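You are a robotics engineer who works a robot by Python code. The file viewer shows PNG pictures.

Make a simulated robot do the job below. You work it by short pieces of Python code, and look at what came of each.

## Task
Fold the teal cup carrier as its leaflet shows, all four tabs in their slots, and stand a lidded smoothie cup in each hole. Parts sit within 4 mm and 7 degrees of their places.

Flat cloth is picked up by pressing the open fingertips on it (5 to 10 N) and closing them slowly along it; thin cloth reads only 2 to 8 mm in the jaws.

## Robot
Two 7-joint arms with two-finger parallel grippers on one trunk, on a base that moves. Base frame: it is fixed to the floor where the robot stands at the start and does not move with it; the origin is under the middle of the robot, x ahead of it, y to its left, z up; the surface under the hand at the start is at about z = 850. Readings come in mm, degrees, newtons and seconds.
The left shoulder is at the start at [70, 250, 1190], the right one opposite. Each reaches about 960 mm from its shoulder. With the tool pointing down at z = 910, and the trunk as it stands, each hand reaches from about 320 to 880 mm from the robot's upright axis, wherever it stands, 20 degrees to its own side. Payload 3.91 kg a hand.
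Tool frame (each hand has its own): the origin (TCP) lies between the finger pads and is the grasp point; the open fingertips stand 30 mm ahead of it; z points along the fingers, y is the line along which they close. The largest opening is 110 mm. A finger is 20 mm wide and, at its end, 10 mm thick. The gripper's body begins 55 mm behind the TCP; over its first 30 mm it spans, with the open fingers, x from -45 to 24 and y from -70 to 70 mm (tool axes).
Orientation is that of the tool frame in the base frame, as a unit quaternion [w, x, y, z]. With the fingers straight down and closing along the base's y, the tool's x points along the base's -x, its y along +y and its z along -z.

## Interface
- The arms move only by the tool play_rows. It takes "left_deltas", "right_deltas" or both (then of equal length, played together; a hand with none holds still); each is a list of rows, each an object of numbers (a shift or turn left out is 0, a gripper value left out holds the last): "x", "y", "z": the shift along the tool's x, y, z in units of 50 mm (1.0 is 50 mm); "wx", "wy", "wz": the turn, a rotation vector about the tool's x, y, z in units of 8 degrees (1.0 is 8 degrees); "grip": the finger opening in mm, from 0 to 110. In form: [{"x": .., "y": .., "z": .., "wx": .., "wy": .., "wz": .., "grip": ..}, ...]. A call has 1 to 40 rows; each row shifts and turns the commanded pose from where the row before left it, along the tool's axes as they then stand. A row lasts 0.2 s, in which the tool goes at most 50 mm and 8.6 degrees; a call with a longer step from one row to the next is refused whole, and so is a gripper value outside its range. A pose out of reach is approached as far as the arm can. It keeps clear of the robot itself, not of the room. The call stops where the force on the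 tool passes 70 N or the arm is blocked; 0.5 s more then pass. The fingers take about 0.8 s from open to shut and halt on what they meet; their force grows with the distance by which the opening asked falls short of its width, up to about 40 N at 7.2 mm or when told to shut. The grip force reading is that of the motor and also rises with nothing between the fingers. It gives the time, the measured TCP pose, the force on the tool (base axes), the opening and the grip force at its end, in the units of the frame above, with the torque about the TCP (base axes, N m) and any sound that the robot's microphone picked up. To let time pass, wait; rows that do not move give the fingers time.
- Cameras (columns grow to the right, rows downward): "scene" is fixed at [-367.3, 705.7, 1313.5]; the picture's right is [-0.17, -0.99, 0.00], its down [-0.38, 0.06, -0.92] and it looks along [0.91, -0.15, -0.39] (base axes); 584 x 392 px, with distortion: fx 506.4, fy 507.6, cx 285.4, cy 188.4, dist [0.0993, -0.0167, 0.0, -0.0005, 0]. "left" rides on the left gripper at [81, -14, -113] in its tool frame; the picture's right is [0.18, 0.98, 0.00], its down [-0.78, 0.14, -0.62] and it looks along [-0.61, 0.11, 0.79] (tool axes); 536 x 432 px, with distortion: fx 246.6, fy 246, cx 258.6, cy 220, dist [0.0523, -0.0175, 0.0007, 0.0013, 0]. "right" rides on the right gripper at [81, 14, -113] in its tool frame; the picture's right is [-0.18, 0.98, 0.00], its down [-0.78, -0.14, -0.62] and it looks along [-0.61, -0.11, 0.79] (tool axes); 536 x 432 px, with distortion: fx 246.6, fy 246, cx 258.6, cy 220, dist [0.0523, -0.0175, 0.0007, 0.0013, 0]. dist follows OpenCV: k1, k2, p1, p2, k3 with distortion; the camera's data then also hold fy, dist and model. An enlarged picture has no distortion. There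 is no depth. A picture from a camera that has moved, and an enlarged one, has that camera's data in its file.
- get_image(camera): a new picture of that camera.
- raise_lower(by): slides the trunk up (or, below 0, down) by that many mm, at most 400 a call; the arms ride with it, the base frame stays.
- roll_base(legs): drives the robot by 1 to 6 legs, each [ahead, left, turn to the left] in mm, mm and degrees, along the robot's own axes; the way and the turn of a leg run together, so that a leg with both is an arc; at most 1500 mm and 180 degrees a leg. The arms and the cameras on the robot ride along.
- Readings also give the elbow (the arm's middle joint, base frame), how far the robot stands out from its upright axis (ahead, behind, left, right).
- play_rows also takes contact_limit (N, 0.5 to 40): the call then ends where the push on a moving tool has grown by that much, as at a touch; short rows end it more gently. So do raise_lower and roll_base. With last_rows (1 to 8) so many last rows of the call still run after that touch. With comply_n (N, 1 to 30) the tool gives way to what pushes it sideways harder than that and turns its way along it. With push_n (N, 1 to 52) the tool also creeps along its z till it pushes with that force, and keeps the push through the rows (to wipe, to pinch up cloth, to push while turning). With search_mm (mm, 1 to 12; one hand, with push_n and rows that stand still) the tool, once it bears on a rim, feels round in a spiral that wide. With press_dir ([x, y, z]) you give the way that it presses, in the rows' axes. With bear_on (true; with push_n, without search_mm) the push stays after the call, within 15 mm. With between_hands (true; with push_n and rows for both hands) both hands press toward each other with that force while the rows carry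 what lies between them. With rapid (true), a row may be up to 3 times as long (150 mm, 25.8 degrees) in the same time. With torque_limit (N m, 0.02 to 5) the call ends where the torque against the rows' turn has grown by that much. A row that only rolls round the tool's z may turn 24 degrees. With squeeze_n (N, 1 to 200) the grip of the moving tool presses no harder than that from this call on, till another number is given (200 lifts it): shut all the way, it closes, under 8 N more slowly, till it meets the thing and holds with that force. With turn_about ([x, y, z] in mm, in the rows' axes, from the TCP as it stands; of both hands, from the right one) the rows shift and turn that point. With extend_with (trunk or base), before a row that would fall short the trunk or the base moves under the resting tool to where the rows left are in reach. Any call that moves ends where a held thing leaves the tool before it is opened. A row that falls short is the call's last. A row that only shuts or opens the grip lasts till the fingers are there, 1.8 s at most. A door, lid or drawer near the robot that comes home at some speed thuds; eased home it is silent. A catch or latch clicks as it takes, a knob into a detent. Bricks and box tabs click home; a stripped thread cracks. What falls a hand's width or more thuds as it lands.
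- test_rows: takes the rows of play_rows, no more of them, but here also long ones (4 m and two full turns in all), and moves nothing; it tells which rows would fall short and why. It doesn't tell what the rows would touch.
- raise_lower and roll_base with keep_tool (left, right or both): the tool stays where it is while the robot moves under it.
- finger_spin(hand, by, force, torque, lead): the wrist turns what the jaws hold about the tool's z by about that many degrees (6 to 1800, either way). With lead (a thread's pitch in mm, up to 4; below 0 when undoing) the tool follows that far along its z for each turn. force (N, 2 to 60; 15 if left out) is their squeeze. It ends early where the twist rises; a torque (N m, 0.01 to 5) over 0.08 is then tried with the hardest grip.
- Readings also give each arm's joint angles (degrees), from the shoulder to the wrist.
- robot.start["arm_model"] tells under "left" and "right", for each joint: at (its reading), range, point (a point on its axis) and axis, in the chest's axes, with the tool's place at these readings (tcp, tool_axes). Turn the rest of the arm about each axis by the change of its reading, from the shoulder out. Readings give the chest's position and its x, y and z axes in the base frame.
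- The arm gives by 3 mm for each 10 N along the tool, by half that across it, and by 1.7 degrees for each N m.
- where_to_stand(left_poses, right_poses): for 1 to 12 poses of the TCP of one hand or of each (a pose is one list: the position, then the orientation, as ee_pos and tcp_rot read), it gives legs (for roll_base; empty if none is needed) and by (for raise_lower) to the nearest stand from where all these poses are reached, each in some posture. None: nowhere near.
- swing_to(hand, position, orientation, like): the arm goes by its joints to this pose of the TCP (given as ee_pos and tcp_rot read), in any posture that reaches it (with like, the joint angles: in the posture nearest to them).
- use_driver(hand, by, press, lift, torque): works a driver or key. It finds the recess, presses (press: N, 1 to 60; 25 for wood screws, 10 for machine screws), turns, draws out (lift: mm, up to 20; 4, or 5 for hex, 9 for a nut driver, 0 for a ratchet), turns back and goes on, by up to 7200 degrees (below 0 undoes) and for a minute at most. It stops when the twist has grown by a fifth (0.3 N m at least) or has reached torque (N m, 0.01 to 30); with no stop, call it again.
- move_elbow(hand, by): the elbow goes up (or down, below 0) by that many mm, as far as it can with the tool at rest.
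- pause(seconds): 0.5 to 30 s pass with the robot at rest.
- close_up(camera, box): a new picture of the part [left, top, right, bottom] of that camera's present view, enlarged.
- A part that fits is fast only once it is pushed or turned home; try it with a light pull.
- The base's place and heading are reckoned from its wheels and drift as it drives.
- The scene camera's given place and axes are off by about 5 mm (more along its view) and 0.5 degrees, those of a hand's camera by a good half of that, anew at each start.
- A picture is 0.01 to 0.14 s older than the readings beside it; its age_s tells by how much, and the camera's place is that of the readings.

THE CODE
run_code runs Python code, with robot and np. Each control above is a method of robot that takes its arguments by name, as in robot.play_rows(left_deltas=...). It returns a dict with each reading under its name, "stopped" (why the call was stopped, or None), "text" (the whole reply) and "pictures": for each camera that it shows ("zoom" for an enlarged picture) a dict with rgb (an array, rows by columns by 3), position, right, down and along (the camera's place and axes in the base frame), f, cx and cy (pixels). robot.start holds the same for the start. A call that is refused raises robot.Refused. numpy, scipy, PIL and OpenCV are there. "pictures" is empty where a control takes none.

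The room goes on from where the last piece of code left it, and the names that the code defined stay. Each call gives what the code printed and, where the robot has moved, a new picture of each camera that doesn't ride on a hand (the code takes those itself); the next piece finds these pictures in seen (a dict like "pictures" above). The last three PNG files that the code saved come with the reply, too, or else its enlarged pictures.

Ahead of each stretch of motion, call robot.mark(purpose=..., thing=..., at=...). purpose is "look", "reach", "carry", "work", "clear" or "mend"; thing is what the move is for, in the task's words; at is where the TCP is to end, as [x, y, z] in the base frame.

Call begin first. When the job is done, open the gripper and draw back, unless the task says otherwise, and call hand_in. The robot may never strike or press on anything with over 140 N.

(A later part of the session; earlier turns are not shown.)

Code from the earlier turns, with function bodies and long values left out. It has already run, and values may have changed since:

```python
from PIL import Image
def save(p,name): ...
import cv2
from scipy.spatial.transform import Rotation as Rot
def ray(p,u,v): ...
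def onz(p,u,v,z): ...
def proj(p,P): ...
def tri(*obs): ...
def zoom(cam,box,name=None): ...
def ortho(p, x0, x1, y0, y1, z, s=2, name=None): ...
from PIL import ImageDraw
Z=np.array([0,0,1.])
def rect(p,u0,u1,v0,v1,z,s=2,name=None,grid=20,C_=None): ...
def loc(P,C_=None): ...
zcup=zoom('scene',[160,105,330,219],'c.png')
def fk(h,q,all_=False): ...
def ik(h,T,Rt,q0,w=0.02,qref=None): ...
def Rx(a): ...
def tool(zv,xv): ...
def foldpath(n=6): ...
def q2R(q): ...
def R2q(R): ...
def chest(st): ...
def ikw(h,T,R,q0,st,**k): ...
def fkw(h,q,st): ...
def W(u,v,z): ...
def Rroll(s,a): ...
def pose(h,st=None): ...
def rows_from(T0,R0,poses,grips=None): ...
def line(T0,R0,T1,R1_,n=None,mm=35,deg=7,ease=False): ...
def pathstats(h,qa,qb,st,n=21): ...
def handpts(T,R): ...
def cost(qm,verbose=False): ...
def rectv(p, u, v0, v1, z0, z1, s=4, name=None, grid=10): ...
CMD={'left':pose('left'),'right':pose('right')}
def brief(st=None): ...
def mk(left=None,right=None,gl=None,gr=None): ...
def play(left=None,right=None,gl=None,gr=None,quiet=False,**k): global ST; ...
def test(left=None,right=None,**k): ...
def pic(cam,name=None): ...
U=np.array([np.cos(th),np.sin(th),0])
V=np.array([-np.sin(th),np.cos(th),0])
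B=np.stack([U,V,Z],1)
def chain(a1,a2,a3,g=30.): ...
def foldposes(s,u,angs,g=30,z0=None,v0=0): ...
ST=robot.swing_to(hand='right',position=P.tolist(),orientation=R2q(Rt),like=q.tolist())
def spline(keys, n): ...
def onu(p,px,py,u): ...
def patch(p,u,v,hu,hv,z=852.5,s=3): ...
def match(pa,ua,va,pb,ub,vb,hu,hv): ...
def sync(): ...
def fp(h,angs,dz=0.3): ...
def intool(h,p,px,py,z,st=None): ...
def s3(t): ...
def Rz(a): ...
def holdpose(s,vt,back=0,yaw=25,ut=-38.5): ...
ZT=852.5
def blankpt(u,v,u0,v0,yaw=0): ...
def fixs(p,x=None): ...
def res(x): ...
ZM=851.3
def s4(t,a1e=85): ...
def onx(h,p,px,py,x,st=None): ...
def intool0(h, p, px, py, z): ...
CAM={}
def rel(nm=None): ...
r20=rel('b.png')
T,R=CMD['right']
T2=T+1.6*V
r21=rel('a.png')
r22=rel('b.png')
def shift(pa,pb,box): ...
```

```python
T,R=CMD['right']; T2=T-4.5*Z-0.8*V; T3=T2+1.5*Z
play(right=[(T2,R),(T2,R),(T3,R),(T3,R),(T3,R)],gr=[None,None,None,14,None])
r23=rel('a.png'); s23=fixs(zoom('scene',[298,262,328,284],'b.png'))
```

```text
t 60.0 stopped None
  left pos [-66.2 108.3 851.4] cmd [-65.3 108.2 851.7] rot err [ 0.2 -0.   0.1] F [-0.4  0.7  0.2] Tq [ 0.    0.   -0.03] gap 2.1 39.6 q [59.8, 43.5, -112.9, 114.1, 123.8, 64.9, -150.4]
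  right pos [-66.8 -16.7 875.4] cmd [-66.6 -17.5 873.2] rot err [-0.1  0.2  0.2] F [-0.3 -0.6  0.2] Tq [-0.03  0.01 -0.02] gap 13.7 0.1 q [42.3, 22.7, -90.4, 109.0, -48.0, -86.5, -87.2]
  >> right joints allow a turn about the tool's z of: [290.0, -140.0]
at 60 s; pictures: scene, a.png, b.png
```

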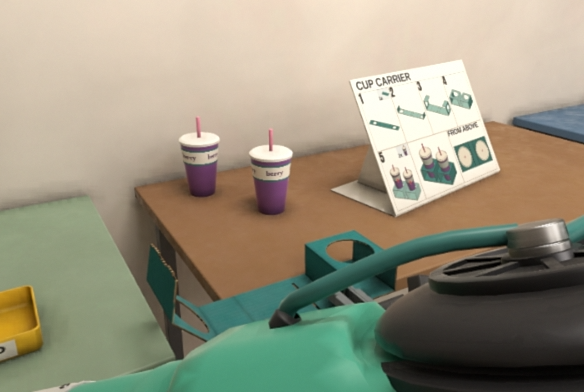

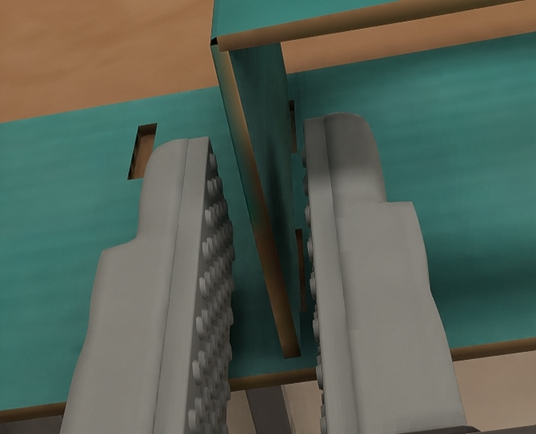

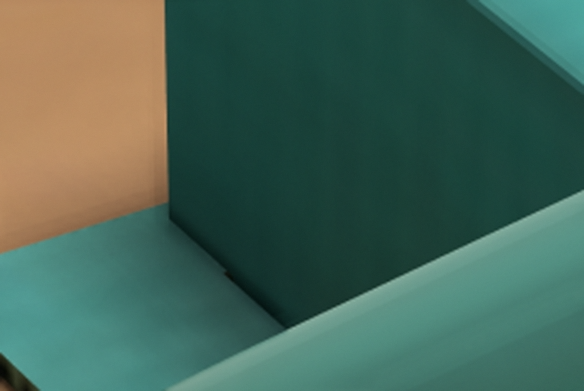

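```python
s24=fixs(zoom('scene',[130,225,290,360],'a.png'))
from scipy.interpolate import PchipInterpolator
def track(tk,vals,n): return PchipInterpolator(tk,np.array(vals,float))(np.arange(1,n+1))
n=22
l0=loc(CMD['left'][0]); r0=loc(CMD['right'][0]); r0m=np.array([-66.8,-17.3,875.3])
# left: u,v,z,yaw,roll
e=np.array([np.cos(np.radians(25)),-np.sin(np.radians(25)),0])
KL=track([0,2,5,7,13,20,22],[[*l0,-25,180],[*l0,-25,180],[*(l0-42*e),-25,180],[-120,140,860,-21,158],[-128,195,915,-8,45],[-112,236,948,0,-74],[-100,236.5,948.5,0,-79]],n)
pl=[(W(*k[:3]),Rz(k[3])@Rroll(1,k[4])) for k in KL]
hpR=holdpose(-1,-85,ut=-39); pre=loc(holdpose(-1,-85,32,ut=-39)[0]); dz_=r0-r0m
KR=track([0,1,4,6,13,16,22],[[*r0,0.2,270],[*r0,0.2,270],[*(r0+[-42,0,0]),0.2,270],[-116,-35,872,4,256],[*(pre+[-12,-4,1]+dz_),24,184],[*(pre+dz_),25,180],[*(pre+dz_),25,180]],n)
pr=[(W(*k[:3]),Rz(k[3])@Rroll(-1,k[4])) for k in KR]
rows=mk(pl,pr)
print(max(8*np.linalg.norm([r[k] for k in('wx','wy','wz')]) for r in rows['left_deltas']),max(8*np.linalg.norm([r[k] for k in('wx','wy','wz')]) for r in rows['right_deltas']))
for a,b in zip(pl,pr):
    ta=[loc(a[0]+a[1]@[x,y,30]) for x in(-10,10) for y in (-25,25)]; tb=[loc(b[0]+b[1]@[x,y,30]) for x in(-10,10) for y in (-22,22)]
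    d=min(np.linalg.norm(p-q) for p in handpts(*a) [2:] for q in handpts(*b)[2:])
    print(loc(a[0]),round(max(t[0] for t in ta)),loc(b[0]),round(max(t[0] for t in tb)),round(d))
test(pl,pr)
```

```text
21.31580933339254 13.533328714297694
[-65.3 108.2 851.7] -34 [-66.6 -17.5 873.2] -37 47
[-65.3 108.2 851.7] -34 [-76.2 -17.5 873.2] -46 46
[-72.9 111.4 851.7] -42 [-95.2 -17.5 873.2] -65 49
[-89.1 118.5 851.7] -58 [-108.6  -17.5  873.2] -79 55
[-103.3  125.9  851.7] -72 [-113.7  -23.8  872.8] -83 69
[-113.5  132.6  854.5] -81 [-116.  -35.  872.] -84 85
[-120.  140.  860.] -85 [-115.8  -46.6  870.2] -83 83
[-122.4  148.5  866.9] -87 [-115.1  -60.8  866.9] -81 89
[-124.4  158.   876.2] -88 [-114.   -76.1  862.9] -80 107
[-126.   167.9  886.8] -90 [-112.6  -90.9  858.5] -78 143
[-127.1  177.8  897.5] -92 [-110.9 -103.4  854.6] -77 184
[-127.8  187.   907.3] -94 [-109.  -112.1  851.5] -76 207
[-128.  195.  915.] -95 [-107.  -115.4  850. ] -75 232
[-127.6  202.5  921.4] -96 [-102.9 -114.4  849.5] -71 231
[-126.3  210.3  927.8] -95 [ -97.6 -112.4  849.1] -66 224
[-124.4  217.9  933.8] -93 [ -95.  -111.4  849. ] -64 236
[-121.8  224.7  939.2] -91 [ -95.  -111.4  849. ] -64 261
[-118.9  230.4  943.6] -88 [ -95.  -111.4  849. ] -64 255
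[-115.5  234.3  946.6] -85 [ -95.  -111.4  849. ] -64 256
[-112.  236.  948.] -82 [ -95.  -111.4  849. ] -64 258
[-106.8  236.4  948.4] -77 [ -95.  -111.4  849. ] -64 259
[-100.   236.5  948.5] -70 [ -95.  -111.4  849. ] -64 260
every row is in reach
at 60 s; pictures: scene, a.png
```

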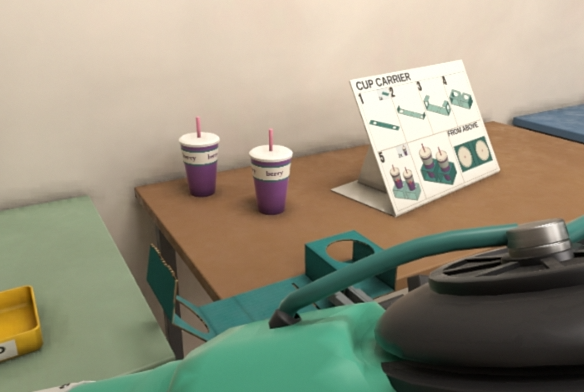

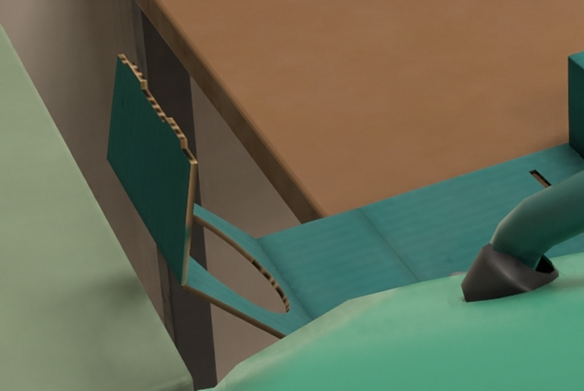

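```python
robot.mark(purpose='reach',thing='left end panel and base of the teal cup carrier',at=W(-60,236.5,948.5).tolist())
play(left=pl,right=pr,gl=26,gr=[None]*5+[22]+[None]*(n-6),rapid=True)
L25=pic('left','a.png'); l25=zoom('left',[180,100,360,280],'b.png'); R25=pic('right','c.png'); ST25=dict(ST)
```

```text
t 65.3 stopped None
  left pos [-101.5  236.7  949.1] cmd [-100.   236.5  948.5] rot err [ 0.3  0.1 -0.1] F [ 0.3 -0.6  0.6] Tq [ 0.02 -0.04 -0.01] gap 25.9 0.1 q [22.7, 57.2, -64.3, 133.5, 132.3, 69.9, 81.2]
  right pos [ -95.5 -112.3  850.2] cmd [ -95.  -111.4  849. ] rot err [-0.2 -0.2  0.4] F [ 0.3  1.1 -0.1] Tq [-0.01  0.01  0.02] gap 21.8 0.0 q [31.4, 47.0, -80.8, 116.4, -63.4, -47.0, 17.4]
  >> left joints allow a turn about the tool's z of: [290.0, -160.0]
  >> right joints allow a turn about the tool's z of: [330.0, -210.0]
at 65 s; pictures: scene, a.png, b.png, c.png
```

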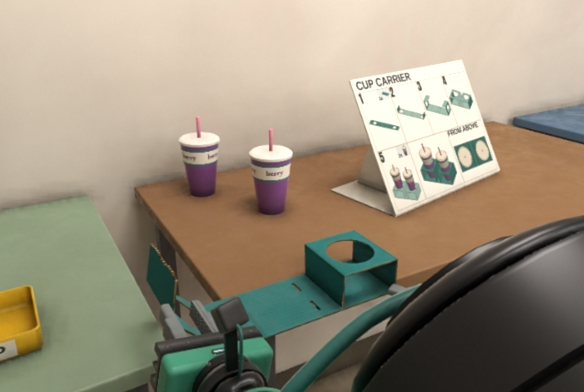

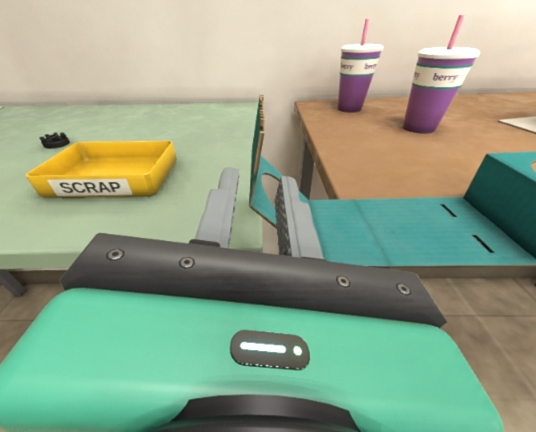

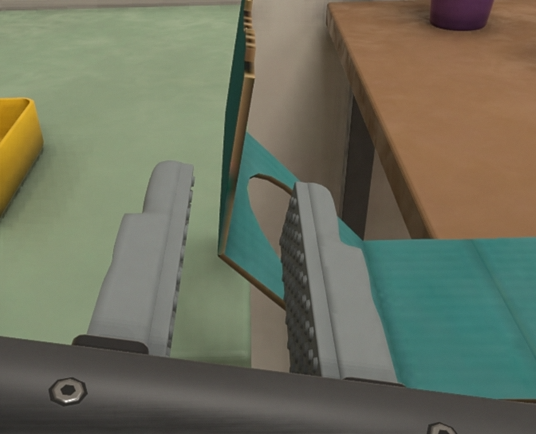

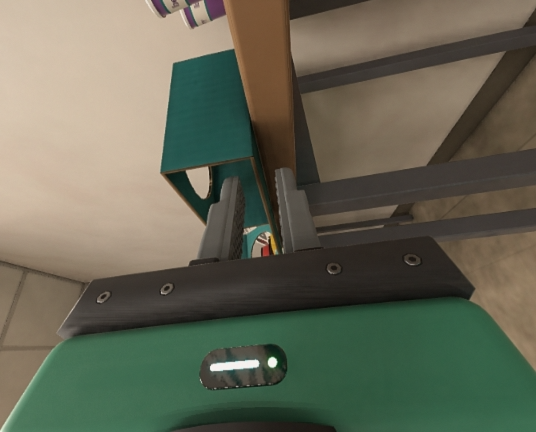

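```python
CAM['left']=(np.array([[0.18,-0.78,-0.61],[0.98,0.14,0.11],[0,-0.62,0.79]]),np.array([81.,-14,-113]))
T,R=pose('left'); CAM['left']=(R.T@np.stack([L25['right'],L25['down'],L25['along']],1),R.T@(np.array(L25['position'])-T)); print(CAM['left'])
T,R=pose('right'); CAM['right']=(R.T@np.stack([R25['right'],R25['down'],R25['along']],1),R.T@(np.array(R25['position'])-T)); print(CAM['right'])
print('crease3',intool0('left',l25,222,254,43),'end',intool0('left',l25,249,77,46))
print('tips',intool0('left',l25,193,165,30),intool0('left',l25,297,183,30))
l25c=zoom('left',[325,5,495,145],'a.png'); l25s=zoom('left',[415,150,536,270],'b.png'); r25=zoom('right',[150,120,310,260],'c.png')
s25=fixs(zoom('scene',[270,225,400,325]))
```

```text
(array([[ 0.2, -0.8, -0.6],
       [ 1. ,  0.1,  0.1],
       [-0. , -0.6,  0.8]]), array([  80.2,  -15.6, -113. ]))
(array([[-0.2, -0.8, -0.6],
       [ 1. , -0.1, -0.1],
       [-0. , -0.6,  0.8]]), array([  79.6,   15. , -113.3]))
crease3 [-27.   -2.4  43. ] end [28.3 -4.1 46. ]
tips [  8.4 -15.4  30. ] [ 8.2 12.6 30. ]
at 65 s; pictures: a.png, b.png, c.png
```

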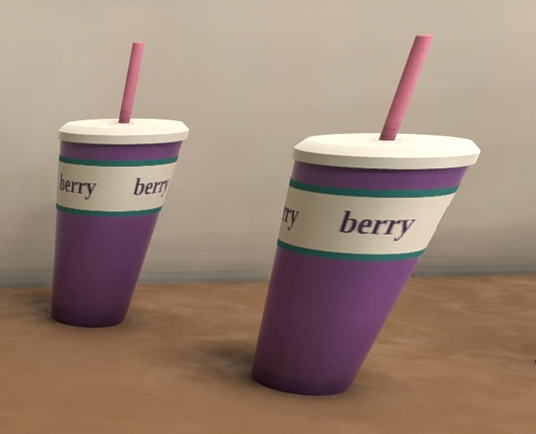

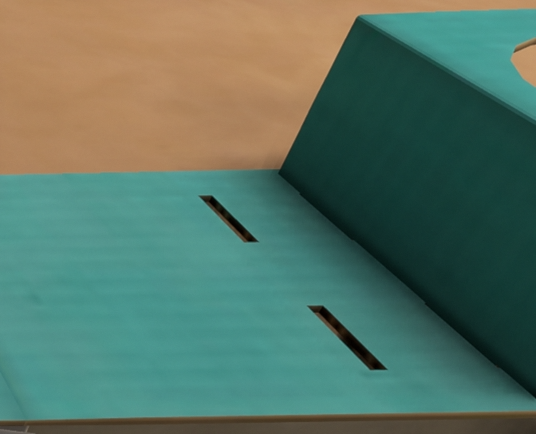

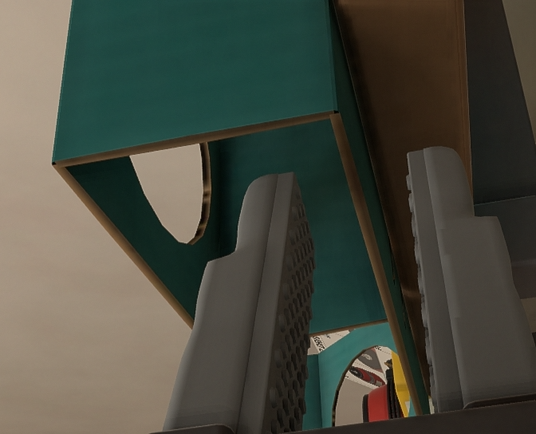

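```python
CAM['left']=(np.array([[0.1781,-0.7755,-0.6058],[0.984,0.1403,0.1097],[0,-0.6156,0.788]]),np.array([81.,-14,-113]))
CAM['right']=(np.array([[-0.1781,-0.7755,-0.6058],[0.984,-0.1403,-0.1097],[0,-0.6156,0.788]]),np.array([81.,14,-113]))
print('right: crease1',onu(r25,335,116,-57.5),'slots',[loc(onz(l25s,*px,ZT)) for px in [(206,195),(251,241),(316,306),(378,369)]])
TL_,RL_=CMD['left']; TR_,RR_=CMD['right']
el=(TL_+40*U+1.2*V+1.0*Z,RL_); er=(TR_+32*RR_[:,2]+0.5*Z,RR_)
play(left=line(TL_,RL_,*el,n=4,ease=True)+[el,el],right=line(TR_,RR_,*er,n=4,ease=True)+[er,er],gl=[None]*5+[0],gr=[None]*5+[0])
l26=zoom('left',[180,60,360,260],'a.png'); l26s=zoom('left',[400,150,536,300],'b.png'); s26=fixs(zoom('scene',[270,255,360,315],'c.png')); ST26=dict(ST)
```

```text
right: crease1 [ -57.5 -112.5  851.2] slots [array([ 40. ,  16.1, 852.5]), array([ 14.3,  16.5, 852.5]), array([-16.8,  16.7, 852.5]), array([-42.3,  17.1, 852.5])]
t 67.0 stopped None
  left pos [-62.1 236.8 948.9] cmd [-60.  237.7 949.5] rot err [0.4 0.2 0. ] F [ 0.5 -0.3 -0.1] Tq [-0.04 -0.02  0.11] gap 2.2 39.8 q [26.8, 55.2, -63.4, 128.8, 136.2, 67.0, 80.8]
  right pos [-66.2 -98.  852.2] cmd [-66.  -97.9 849.5] rot err [-0.2 -0.2  0.2] F [0.9 0.6 1.9] Tq [-0.03 -0.04 -0.05] gap 2.0 40.2 q [33.5, 43.9, -79.6, 112.9, -60.7, -45.2, 16.4]
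  >> left joints allow a turn about the tool's z of: [290.0, -160.0]
  >> right joints allow a turn about the tool's z of: [320.0, -220.0]
at 67 s; pictures: scene, a.png, b.png, c.png
```

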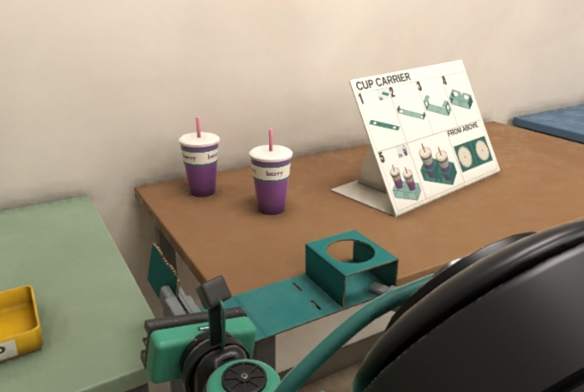

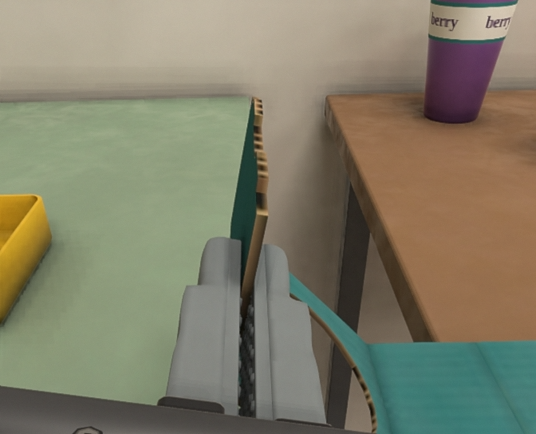

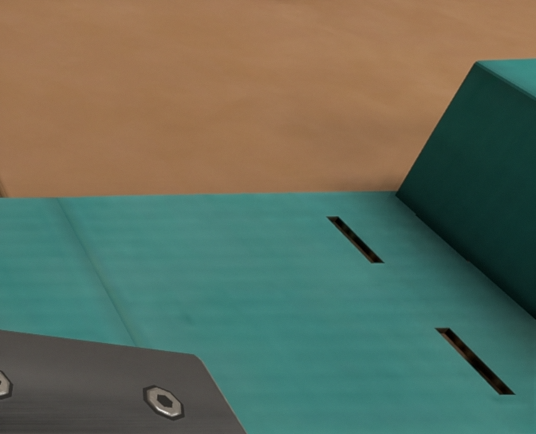

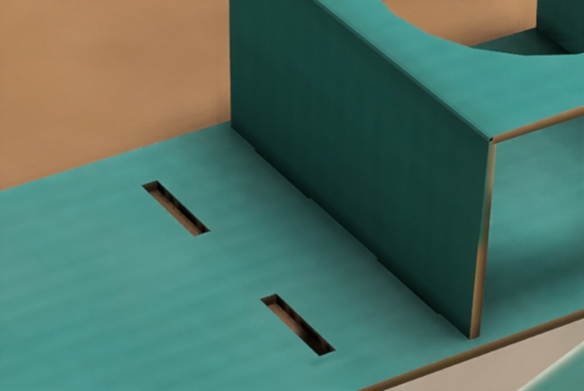

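```python
pe=intool0('left',l26,262,211,7.0); print('end',pe,'tips',intool0('left',l26,240,240,30),intool0('left',l26,265,244,30))
print('scene slots',[loc(onz(s26,*px,ZT)) for px in [(150,183),(201,233),(269,296),(327,353)]])
gL=27.2; V0=-0.3
offL=np.array([1.8,0.35,0.0])
def lpose(a,dv=0,dz=0,g=None):
    v,z=chain(*a,g=gL if g is None else g)
    return (W(*(np.array([-61.8+0.003*(237-v)*-1,V0+v+dv,ZM+z+dz])+offL)),Rz(0.2)@Rroll(1,sum(a)-180))
print(loc(lpose((0,46,55))[0]),loc(CMD['left'][0]))
n=27
KA=track([0,2,12,14,26,27],[[0,46,55],[0,51,59],[3,88,89],[14,91,90],[82,90,90],[85,90,90]],n)
d0=CMD['left'][0]-lpose((0,46,55))[0]
pl=[(lpose(a,dz=0.5)[0]+d0*max(0,1-(i+1)/5),lpose(a)[1]) for i,a in enumerate(KA)]
rows=mk(pl)['left_deltas']; print(np.round([8*r['wz'] for r in rows],1))
test(left=pl)
```

```text
end [29.2 -0.2  7. ] tips [ 9.4 -2.1 30. ] [ 9.4  5.3 30. ]
scene slots [array([ 39.8,  15.7, 852.5]), array([ 14.3,  15.9, 852.5]), array([-16.5,  15.3, 852.5]), array([-42.5,  15.6, 852.5])]
[-60.  238.8 950. ] [-60.  237.7 949.5]
[4.2 4.8 5.8 7.  7.8 8.2 8.4 8.2 7.7 6.9 5.7 4.3 7.  8.  5.7 6.  6.1 6.2 6.2 6.1 6.  5.7 5.4 5.  4.5 3.9 3. ]
every row is in reach
at 67 s; pictures: scene
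```

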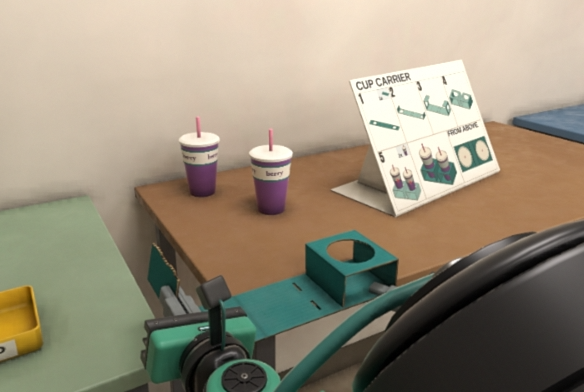

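```python
V0=-0.8
KA=track([0,2,12,14,26,27],[[0,46,55],[0,51,59],[3,88,89],[14,91,90],[82,90,90],[85,90,90]],n)
KA[-2]=[82,90,91.5]; KA[-1]=[85,90,94]
d0=CMD['left'][0]-lpose((0,46,55))[0]
pl=[(lpose(a,dz=0.5)[0]+d0*max(0,1-(i+1)/5),lpose(a)[1]) for i,a in enumerate(KA)]
robot.mark(purpose='work',thing='left tabs of the teal cup carrier',at=lpose((90,90,90))[0].tolist())
play(left=pl)
L27=pic('left'); l27=zoom('left',[205,120,315,230],'a.png'); s27=fixs(zoom('scene',[250,235,370,325],'b.png')); r27=zoom('right',[170,120,330,260],'c.png'); ST27=dict(ST)
```

```text
t 72.8 stopped None
  left pos [-61.   21.5 889.9] cmd [-60.6  20.8 891.1] rot err [ 0.1 -0.3 -0.3] F [ 2.1  2.3 -0.1] Tq [-0.14 -0.28  0.27] gap 2.2 39.8 q [53.3, 22.5, -100.5, 110.5, 139.5, 95.6, -80.3]
  right pos [-67.1 -99.7 851.5] cmd [-66.  -97.9 849.5] rot err [ 0.3 -0.3  0.3] F [-0.9 -1.7  3.9] Tq [ 0.12 -0.03  0.  ] gap 2.0 40.1 q [34.2, 44.1, -80.5, 113.1, -60.6, -45.7, 16.9]
  >> left joints allow a turn about the tool's z of: [110.0, -290.0]
at 73 s; pictures: scene, a.png, b.png, c.png
```

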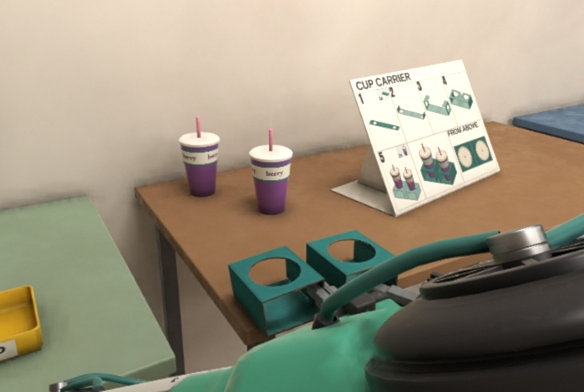

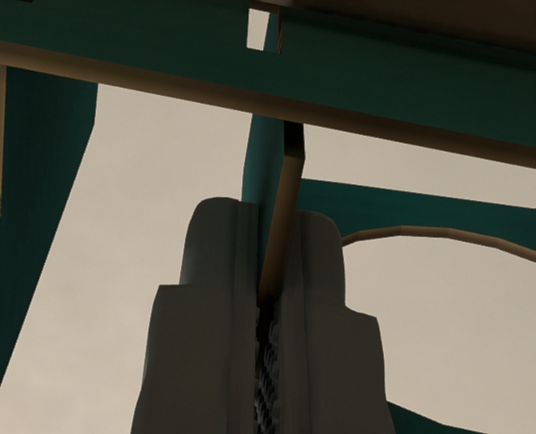

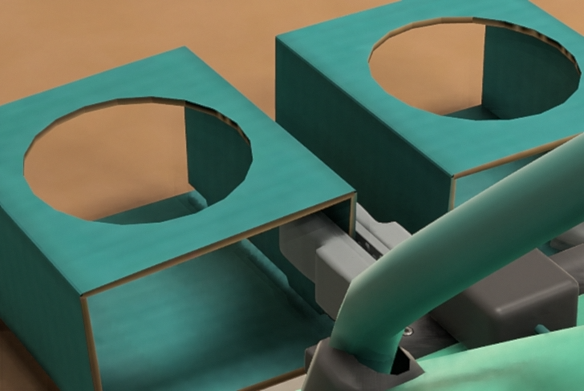

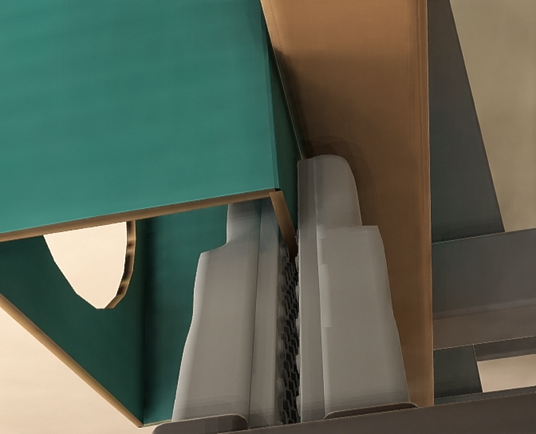

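```python
l27b=zoom('left',[235,105,290,160],'a.png')
print('slot',intool0('left',l27,247,47,19),intool0('left',l27,281,53,19))
print('wall foot',intool0('left',l27,285,153,6.7),intool0('left',l27,304,157,6.7))
print('base edge',intool0('left',l27,290,102,3.7),intool0('left',l27,60,53,3.7),intool0('left',l27,500,144,3.7))
l27w=zoom('left',[150,80,400,280],'b.png')
```

```text
slot [37.3 -8.2 19. ] [37.4 -3.6 19. ]
wall foot [28.8 -1.6  6.7] [28.6  1.   6.7]
base edge [36.7 -2.6  3.7] [ 37.7 -30.7   3.7] [36.1 24.6  3.7]
at 73 s; pictures: a.png, b.png
```

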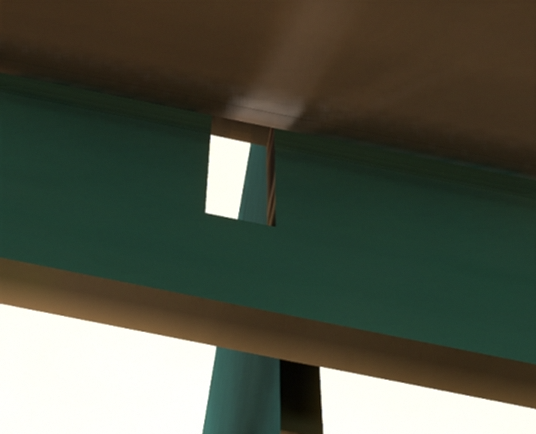

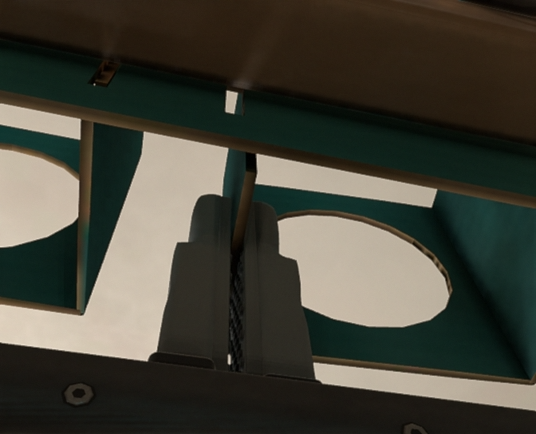

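```python
T,R=CMD['left']
Rn=Rot.from_rotvec(U*np.radians(1.2)).as_matrix()@R
play(left=line(T,R,T-6.2*V-2.2*Z,Rn,n=2))
l28=zoom('left',[235,110,290,165],'a.png'); s28=fixs(zoom('scene',[270,260,330,320],'b.png'))
```

```text
t 73.5 stopped None
  left pos [-61.7  15.4 888.4] cmd [-60.6  14.6 888.9] rot err [-0.3 -0.3 -0.3] F [ 1.   1.1 -0.6] Tq [-0.11 -0.34  0.28] gap 2.2 40.2 q [52.0, 21.7, -99.4, 109.6, 138.7, 94.9, -81.9]
  right pos [-67.  -99.8 851.4] cmd [-66.  -97.9 849.5] rot err [ 0.2 -0.1  0.2] F [-1.4 -1.1  4.5] Tq [ 0.07 -0.04 -0.05] gap 2.0 39.9 q [34.2, 44.1, -80.5, 113.0, -60.6, -45.8, 16.9]
  >> left joints allow a turn about the tool's z of: [110.0, -290.0]
at 73 s; pictures: scene, a.png, b.png
```

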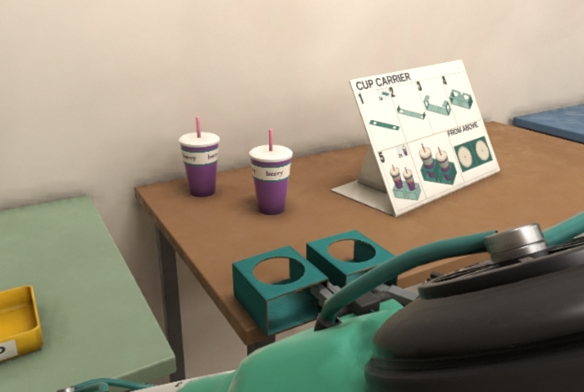

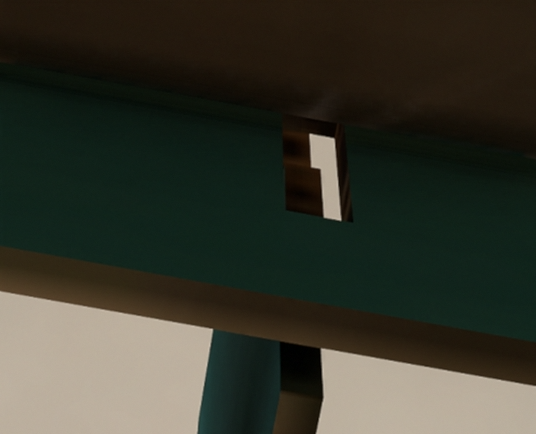

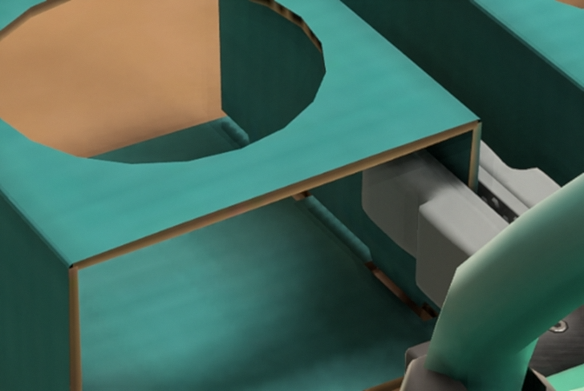

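```python
a=intool0('left',l28,287,209,19); b=intool0('left',l28,354,222,19); f1=intool0('left',l28,280,390,6.7); f2=intool0('left',l28,323,398,6.7)
dv=(a[1]+b[1]-f1[1]-f2[1])/2; print(a,b,f1,f2,dv, 'tab edge',intool0('left',l28,321,169,22))
T,R=CMD['left']
if abs(dv)<1.5:
    T1=T+dv*V-1*Z
    play(left=[(T1,R)]+line(T1,R,T1-10*Z,R,n=8),contact_limit=11)
l29=zoom('left',[235,110,290,165],'a.png'); s29=fixs(zoom('scene',[270,260,330,320],'b.png')); l29w=zoom('left',[150,80,400,280],'c.png')
```

```text
[35.9 -2.4 19. ] [35.9  2.2 19. ] [28.5 -1.7  6.7] [28.4  1.2  6.7] 0.1359518828794135 tab edge [38.  -0.4 22. ]
t 75.9 stopped stopped in row 9 (left hand): the force on the tool changed by as much as was asked; the commanded pose now lies on the row's line, as far along as the tool got
  left pos [-61.3  12.4 882.3] cmd [-61.3  12.4 882.3] rot err [0. 0. 0.] F [ 1.5 -0.2  2.2] Tq [ 0.07 -0.26  0.25] gap 2.2 40.6 q [51.7, 21.7, -99.5, 109.0, 138.2, 94.4, -82.0]
  right pos [-67.1 -99.3 851.3] cmd [-66.  -97.9 849.5] rot err [-0.  -0.   0.1] F [-1.8 -1.9  4.3] Tq [ 0.03  0.01 -0.14] gap 2.0 40.2 q [34.2, 43.9, -80.5, 113.1, -60.3, -46.0, 16.4]
  >> left joints allow a turn about the tool's z of: [110.0, -290.0]
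  >> heard: click, click
  >> stopped in row 9 (left hand): the force on the tool changed by as much as was asked; the commanded pose now lies on the row's line, as far along as the tool got
at 76 s; pictures: scene, a.png, b.png, c.png
```

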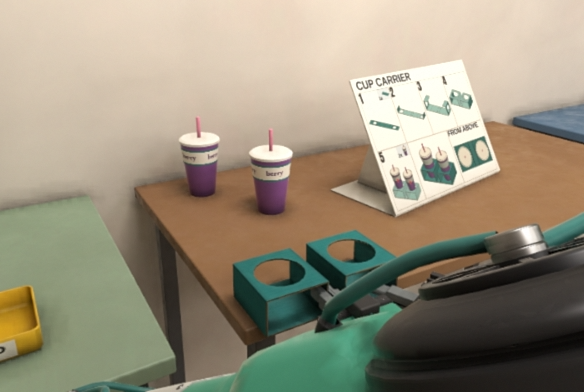

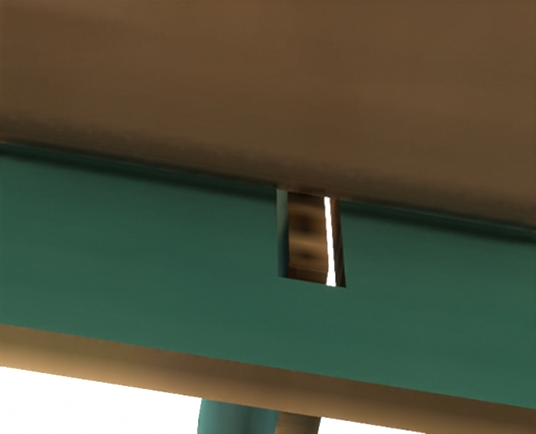

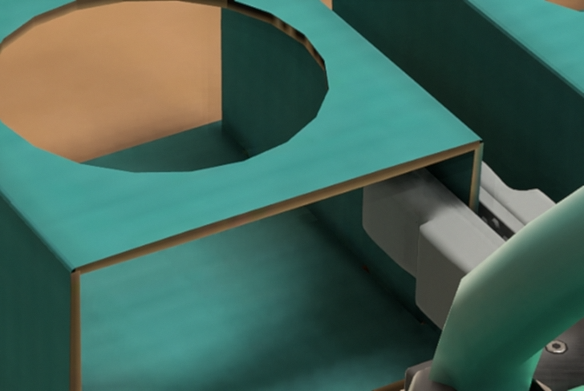

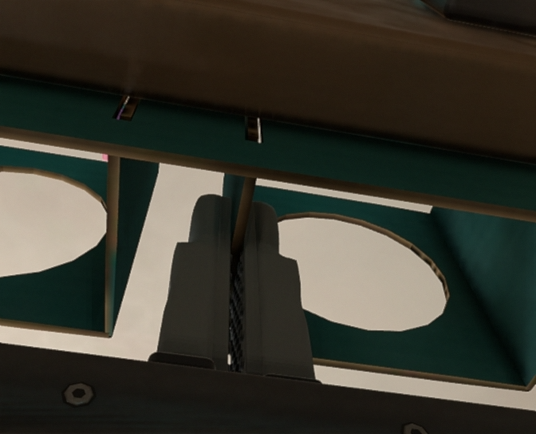

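```python
def Ry(a): return Rot.from_rotvec(V*np.radians(a)).as_matrix()
def Rc(s,yaw,pitch,roll): return Rz(yaw)@Ry(pitch)@Rroll(s,roll)
n=18
r0=loc(CMD['right'][0]); e=np.array([np.cos(np.radians(25)),np.sin(np.radians(25)),0])
KR=track([0,2,5,7,17,18],[[*r0,25,0,180],[*r0,25,0,180],[*(r0-42*e),25,0,180],[-118,-128,862,23,1,190],[-110,-150,972,11,14,266],[-106,-150,976,10,15,270]],n)
pr=[(W(*k[:3]),Rc(-1,*k[3:])) for k in KR]
T,R=CMD['left']
pl=[(T+np.clip((i-7)/4,0,1)*6*Z,R) for i in range(n)]
rows=mk(pl,pr); print(max(8*np.linalg.norm([r[k] for k in('wx','wy','wz')]) for r in rows['right_deltas']))
test(pl,pr)
```

```text
8.8300602097402
every row is in reach
at 76 s; pictures: scene
```

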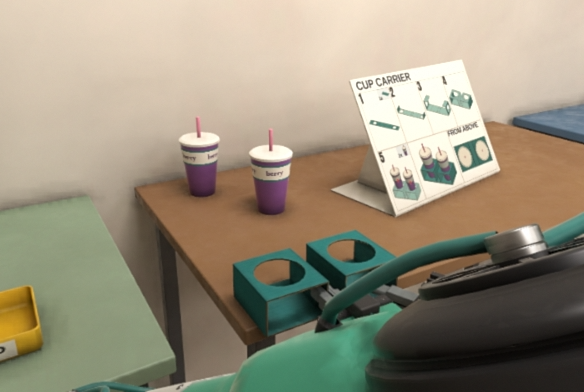

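```python
n=19
KR=track([0,2,5,7,18,19],[[*r0,25,0,180],[*r0,25,0,180],[*(r0-42*e),25,0,180],[-118,-130,862,23,1,190],[-110,-150,972,11,14,266],[-106,-150,976,10,15,270]],n)
pr=[(W(*k[:3]),Rc(-1,*k[3:])) for k in KR]
pl=[(T+np.clip((i-7)/4,0,1)*6*Z,R) for i in range(n)]
robot.mark(purpose='work',thing='left tabs of the teal cup carrier',at=pl[-1][0].tolist())
play(left=pl,right=pr,gl=None,gr=[22]+[None]*10+[108]+[None]*(n-12))
l30=zoom('left',[235,110,290,165],'a.png'); s30=fixs(zoom('scene',[220,220,410,350],'b.png')); R30=pic('right','c.png'); ST30=dict(ST)
```

```text
t 80.8 stopped None
  left pos [-62.4  12.8 887.8] cmd [-61.3  12.4 888.3] rot err [-0.2  0.8  0.3] F [ 0.8 -0.3 -0.3] Tq [0.01 0.02 0.  ] gap 2.0 39.6 q [51.5, 21.7, -99.0, 109.7, 138.9, 94.9, -82.6]
  right pos [-106.3 -152.9  978.2] cmd [-106. -150.  976.] rot err [-0.1 -0.   0.6] F [ 0.3 -0.3  0.2] Tq [-0.03 -0.01  0.01] gap 108.5 0.1 q [59.9, 52.1, -93.0, 138.9, -18.0, -76.4, -90.3]
  >> left joints allow a turn about the tool's z of: [110.0, -290.0]
  >> right joints allow a turn about the tool's z of: [310.0, -120.0]
at 81 s; pictures: scene, a.png, b.png, c.png
```

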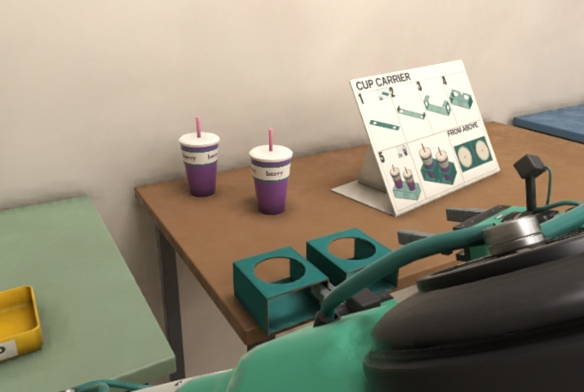

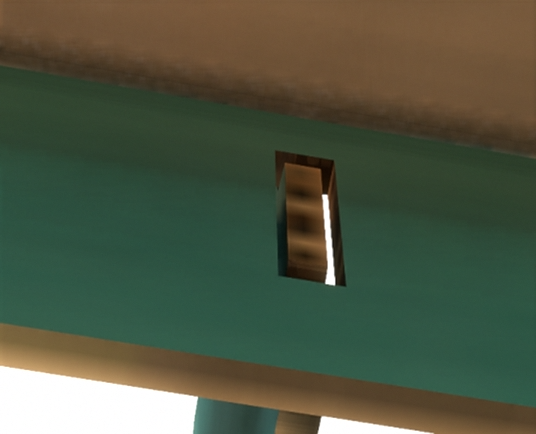

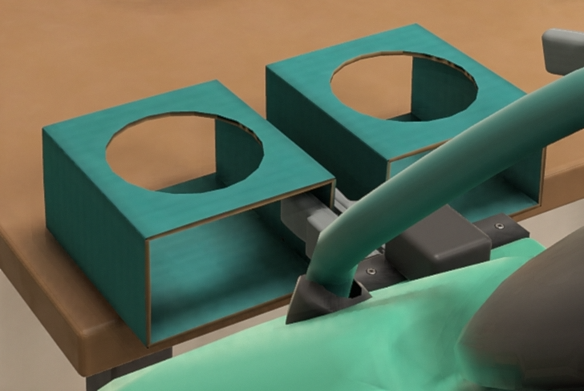

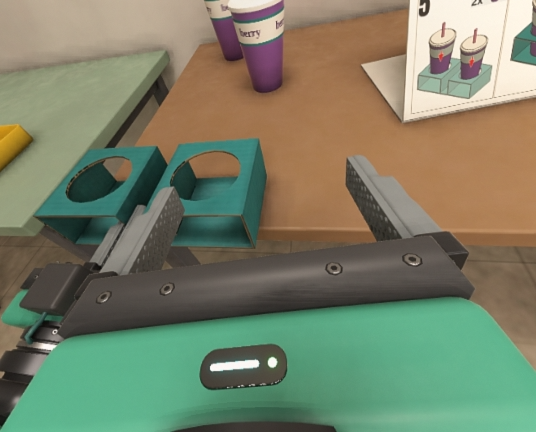

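```python
T,R=CMD['left']
Te=T+72*U-20*V-5.8*Z
pl=spline([(T,R),(T+30*U-8*V+1.5*Z,R),(T+68*U-19*V-0.5*Z,R),(Te,R)],8)+[(Te,R)]*3
robot.mark(purpose='carry',thing='teal cup carrier',at=Te.tolist())
play(left=pl,gl=[None]*9+[15,None])
r31=zoom('right',[60,100,300,240],'a.png'); s31=fixs(zoom('scene',[210,190,400,320],'b.png')); r31c=zoom('right',[190,0,310,100],'c.png'); ST31=dict(ST)
```

```text
t 83.9 stopped None
  left pos [  8.9  -6.5 883. ] cmd [ 10.7  -7.6 882.5] rot err [-0.2  0.5  0.5] F [ 0.7  0.2 -0.1] Tq [-0.01  0.   -0.01] gap 15.4 0.1 q [54.1, 18.1, -95.3, 98.5, 142.7, 86.6, -80.3]
  right pos [-106.3 -152.5  978.7] cmd [-106. -150.  976.] rot err [ 0.2 -0.   0.3] F [-0.5 -0.7 -0.5] Tq [-0.02 -0.   -0.03] gap 108.5 0.1 q [60.0, 52.1, -92.8, 139.2, -17.7, -76.7, -90.4]
  >> left joints allow a turn about the tool's z of: [110.0, -290.0]
at 84 s; pictures: scene, a.png, b.png, c.png
```

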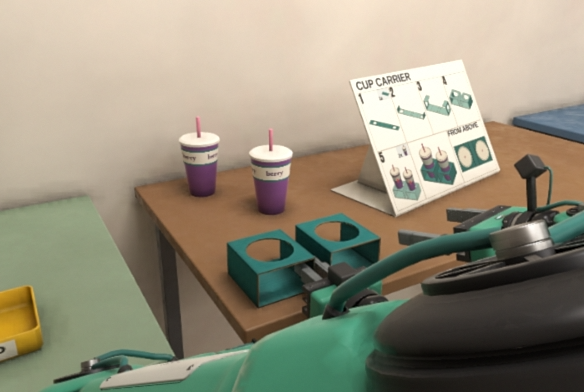

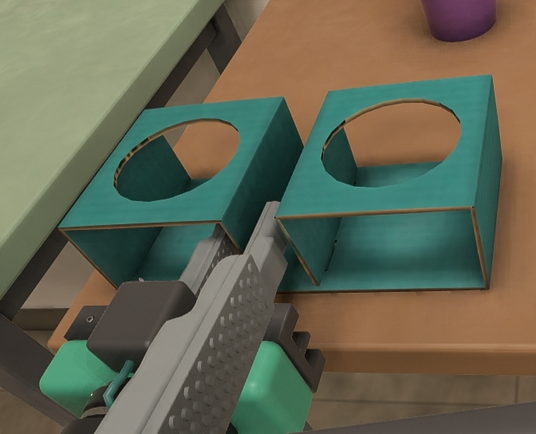

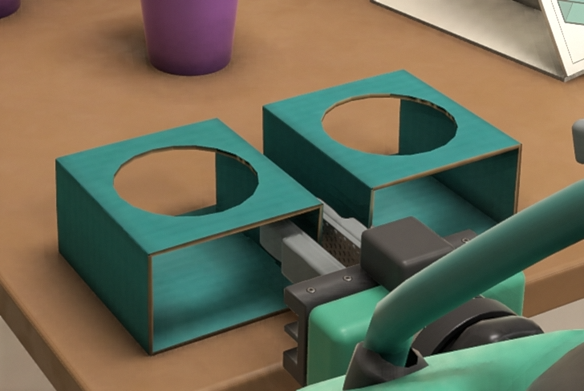

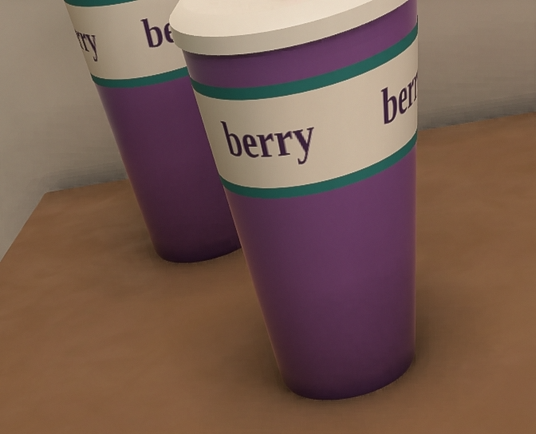

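```python
ZTOP=910.5
cs={'L':[(57,158),(218,118),(150,254),(323,204)],'R':[(263,105),(404,69),(372,189),(521,144)]}
cr={'L':[(146,110),(283,97),(60,228),(222,220)],'R':[(330,91),(491,75),(277,215),(475,206)]}
for k in 'LR':
    a=np.array([loc(onz(s31,*px,ZTOP)) for px in cs[k]]); b=np.array([loc(onz(r31,*px,ZTOP)) for px in cr[k]])
    t=np.array([loc(tri((s31,*p),(r31,*q))[0]) for p,q in zip(cs[k],cr[k])])
    print(k,'scene',a[:,:2].tolist().__repr__()[:0],a[:,:2].ravel(),a.mean(0),'\n  right',b[:,:2].ravel(),b.mean(0),'\n  tri',t.mean(0))
zc=fixs(zcup)
for nm,o in {'near top':((379,82),(424,36)),'near base':((379,156),(389,138)),'far top':((129,41),(138,42)),'far base':((132,110),(125,122))}.items():
    X,e_=tri((zc,*o[0]),(l25c,*o[1])); print(nm,loc(X),e_)
def cupoutline(c,z0=850,prof=((0,28.5),(122,42),(122,45),(127,45),(132,40))):
    a=np.linspace(0,2*np.pi,48); return [np.array([W(c[0]+r*np.cos(t),c[1]+r*np.sin(t),z0+h) for t in a]) for h,r in prof]
def overlay(p,curves,name,col='yellow'):
    im=Image.fromarray(p['rgb']).copy(); dr=ImageDraw.Draw(im)
    for c in curves: dr.line([tuple(x) for x in proj(p,c)],fill=col)
    im.save(name)
print('bottoms scene',loc((onz(zc,337,357,850)+onz(zc,427,357,850))/2),loc((onz(zc,103,300,850)+onz(zc,188,300,850))/2))
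```

```text
L scene  [119.9  95.6 119.7  -4.5   7.3  94.6   7.4  -4.9] [ 63.6  45.2 910.5] 
  right [115.1  91.2 115.3  -8.5   3.4  89.4   4.4 -10.3] [ 59.6  40.5 910.5] 
  tri [ 64.4  44.3 908.5]
R scene  [ 121.7  -35.6  122.7 -136.6    8.1  -35.8   10.  -136.7] [ 65.6 -86.2 910.5] 
  right [ 117.1  -39.6  118.  -139.2    6.4  -40.5    6.6 -141. ] [ 62.  -90.1 910.5] 
  tri [ 67.7 -88.2 907.9]
near top [ 311.2  -87.7 1031.7] [1.2, 1.2]
near base [304.7 -84.4 988. ] [1.7, 1.7]
far top [ 475.3    6.9 1031.8] [1.6, 1.6]
far base [473.4   7.2 986.5] [2.9, 2.9]
bottoms scene [318.8 -90.6 850. ] [479.7   7.2 850. ]
at 84 s; pictures: none, as the robot has not moved
```

```python
print('scene base corners',loc(onz(s31,153,355,850)),loc(onz(s31,59,251,850)),'right cam',loc(onz(r31,489,290,850)),loc(onz(r31,501,159,850)))
print('scene near-left top on vertical',onu(s31,150,254,loc(onz(s31,153,355,850))[0]))
l31=zoom('left',[150,80,400,280],'a.png')
# carrier before the carry, in the scene camera
print('before',[loc(onz(s30,*px,ZTOP+6)) for px in [(44,128),(217,80),(146,238),(336,180)]])
print('s26 right box', loc(onz(s26,493,139,ZTOP)), loc(onz(s26,474,337,ZT)))
s31b=fixs(zoom('scene',[275,245,335,295],'b.png'))
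for i in range(3):
    p=pic('right'); print(loc(p['position']),p['along'])
```

```text
scene base corners [  9.3  93.2 850. ] [123.   95.8 850. ] right cam [   6.9 -141.   850. ] [ 120.6 -139.2  850. ]
scene near-left top on vertical [  9.3  93.7 909.2]
before [array([ 47. , 116.6, 916.5]), array([ 48.2,  16.8, 916.5]), array([-61.8, 115.4, 916.5]), array([-63.2,  15.8, 916.5])]
s26 right box [-60.  -15.8 910.5] [-53.9 -18.  852.5]
[-191.1 -183.4 1084.3] [ 0.5  0.4 -0.8]
[-191.1 -183.4 1084.3] [ 0.5  0.4 -0.8]
[-191.1 -183.4 1084.3] [ 0.5  0.4 -0.8]
at 84 s; pictures: a.png, b.png
```

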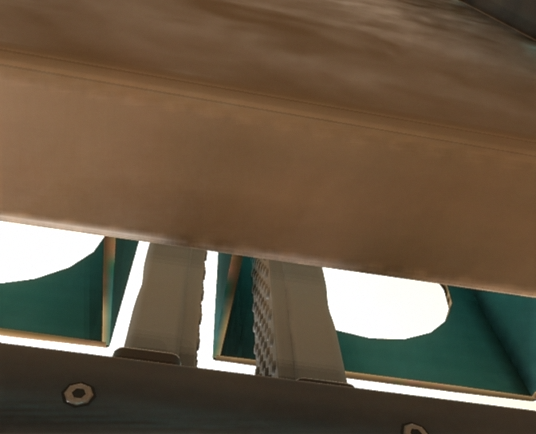

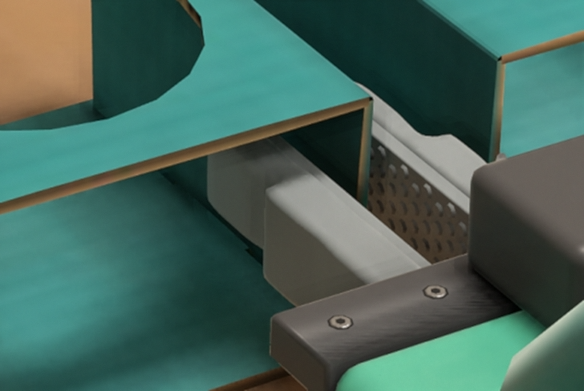

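```python
prof=((0,28.3),(122,41.5),(122,44.5),(127,44.5),(132,40))
cn=(317.5,-90); cf=(478.5,7.2)
overlay(zc,cupoutline(cn,prof=prof)+cupoutline(cf,prof=prof),'a.png')
overlay(l25c,cupoutline(cn,prof=prof)+cupoutline(cf,prof=prof),'b.png')
overlay(r31c,cupoutline(cn,prof=prof)+cupoutline(cf,prof=prof),'c.png')
```

```text
at 84 s; pictures: a.png, b.png, c.png
```

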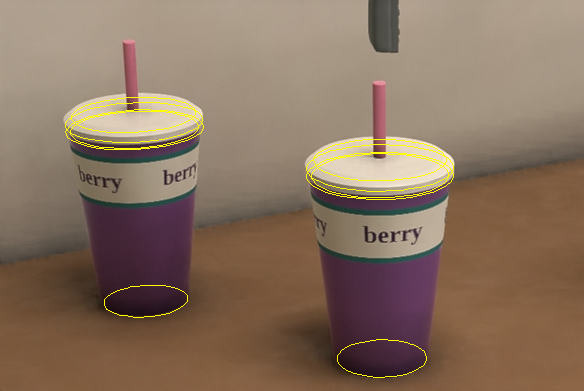

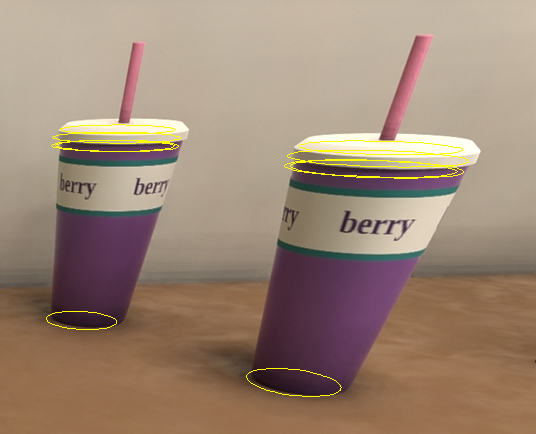

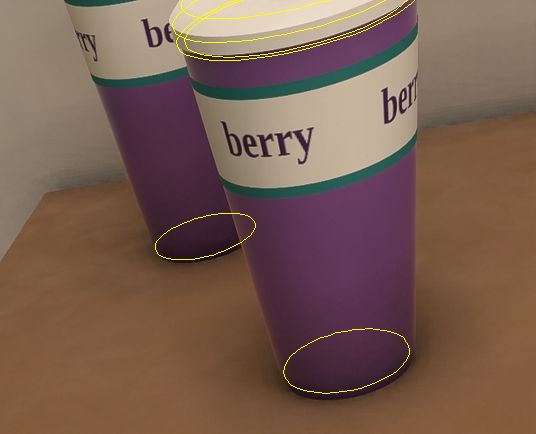

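```python
n=16
l0=loc(CMD['left'][0])
KL=track([0,3,5,14,16],[[*l0,0.2,0,90],[*(l0+[-48,0,0]),0.2,0,90],[-66,20,894,-2,1,72],[-98,160,958,-14,14,-78],[-100,172,962,-15,15,-90]],n)
pl=[(W(*k[:3]),Rc(1,*k[3:])) for k in KL]
RG=Rc(-1,10,15,270); hz=B.T@RG[:,2]
cn=np.array([315.,-90.5,950]); offR=np.array([0.3,2.0,-2.0])
gr_=cn-7*hz*[1,1,0]
pre=gr_-80*hz+offR
r0=loc(CMD['right'][0])
KR=track([0,3,10,16],[r0,r0+[14,2,0],[130,-122,978],pre],n)
pr=[(W(*k),RG) for k in KR]
rows=mk(pl,pr); print(max(8*np.linalg.norm([r[k] for k in('wx','wy','wz')]) for r in rows['left_deltas']),max(50*np.linalg.norm([r[k] for k in'xyz']) for r in rows['right_deltas']))
r=robot.test_rows(**mk(pl+[pl[-1]],pr+[(W(*(gr_+offR)),RG)]))['text']; print(r)
if 'every row' in r:
    robot.mark(purpose='reach',thing='near smoothie cup',at=W(*gr_).tolist())
    play(left=pl,right=pr,gl=[None]*9+[108]+[None]*6,gr=110,rapid=True)
    R32=pic('right','a.png'); L32=pic('left','b.png'); s32=fixs(zoom('scene',[210,110,400,320],'c.png')); ST32=dict(ST)
```

```text
20.140948106284117 40.31311642119195
every row is in reach
t 88.3 stopped None
  left pos [-101.8  173.4  962. ] cmd [-100.  172.  962.] rot err [-0.1  0.4  0.2] F [0.2 0.2 0.3] Tq [ 0.02 -0.02 -0.04] gap 108.1 0.1 q [23.0, 52.3, -53.7, 138.7, 163.7, 61.0, 68.3]
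  right pos [ 232.  -102.   971.6] cmd [ 232.5 -103.1  968.7] rot err [ 0.1 -0.1  0.6] F [ 0.7 -0.   0.5] Tq [0.02 0.05 0.02] gap 108.5 0.0 q [72.6, 26.0, -87.4, 77.6, -1.2, -40.4, -94.6]
  >> left joints allow a turn about the tool's z of: [300.0, -100.0]
  >> right joints allow a turn about the tool's z of: [210.0, -130.0]
at 88 s; pictures: scene, a.png, b.png, c.png
```

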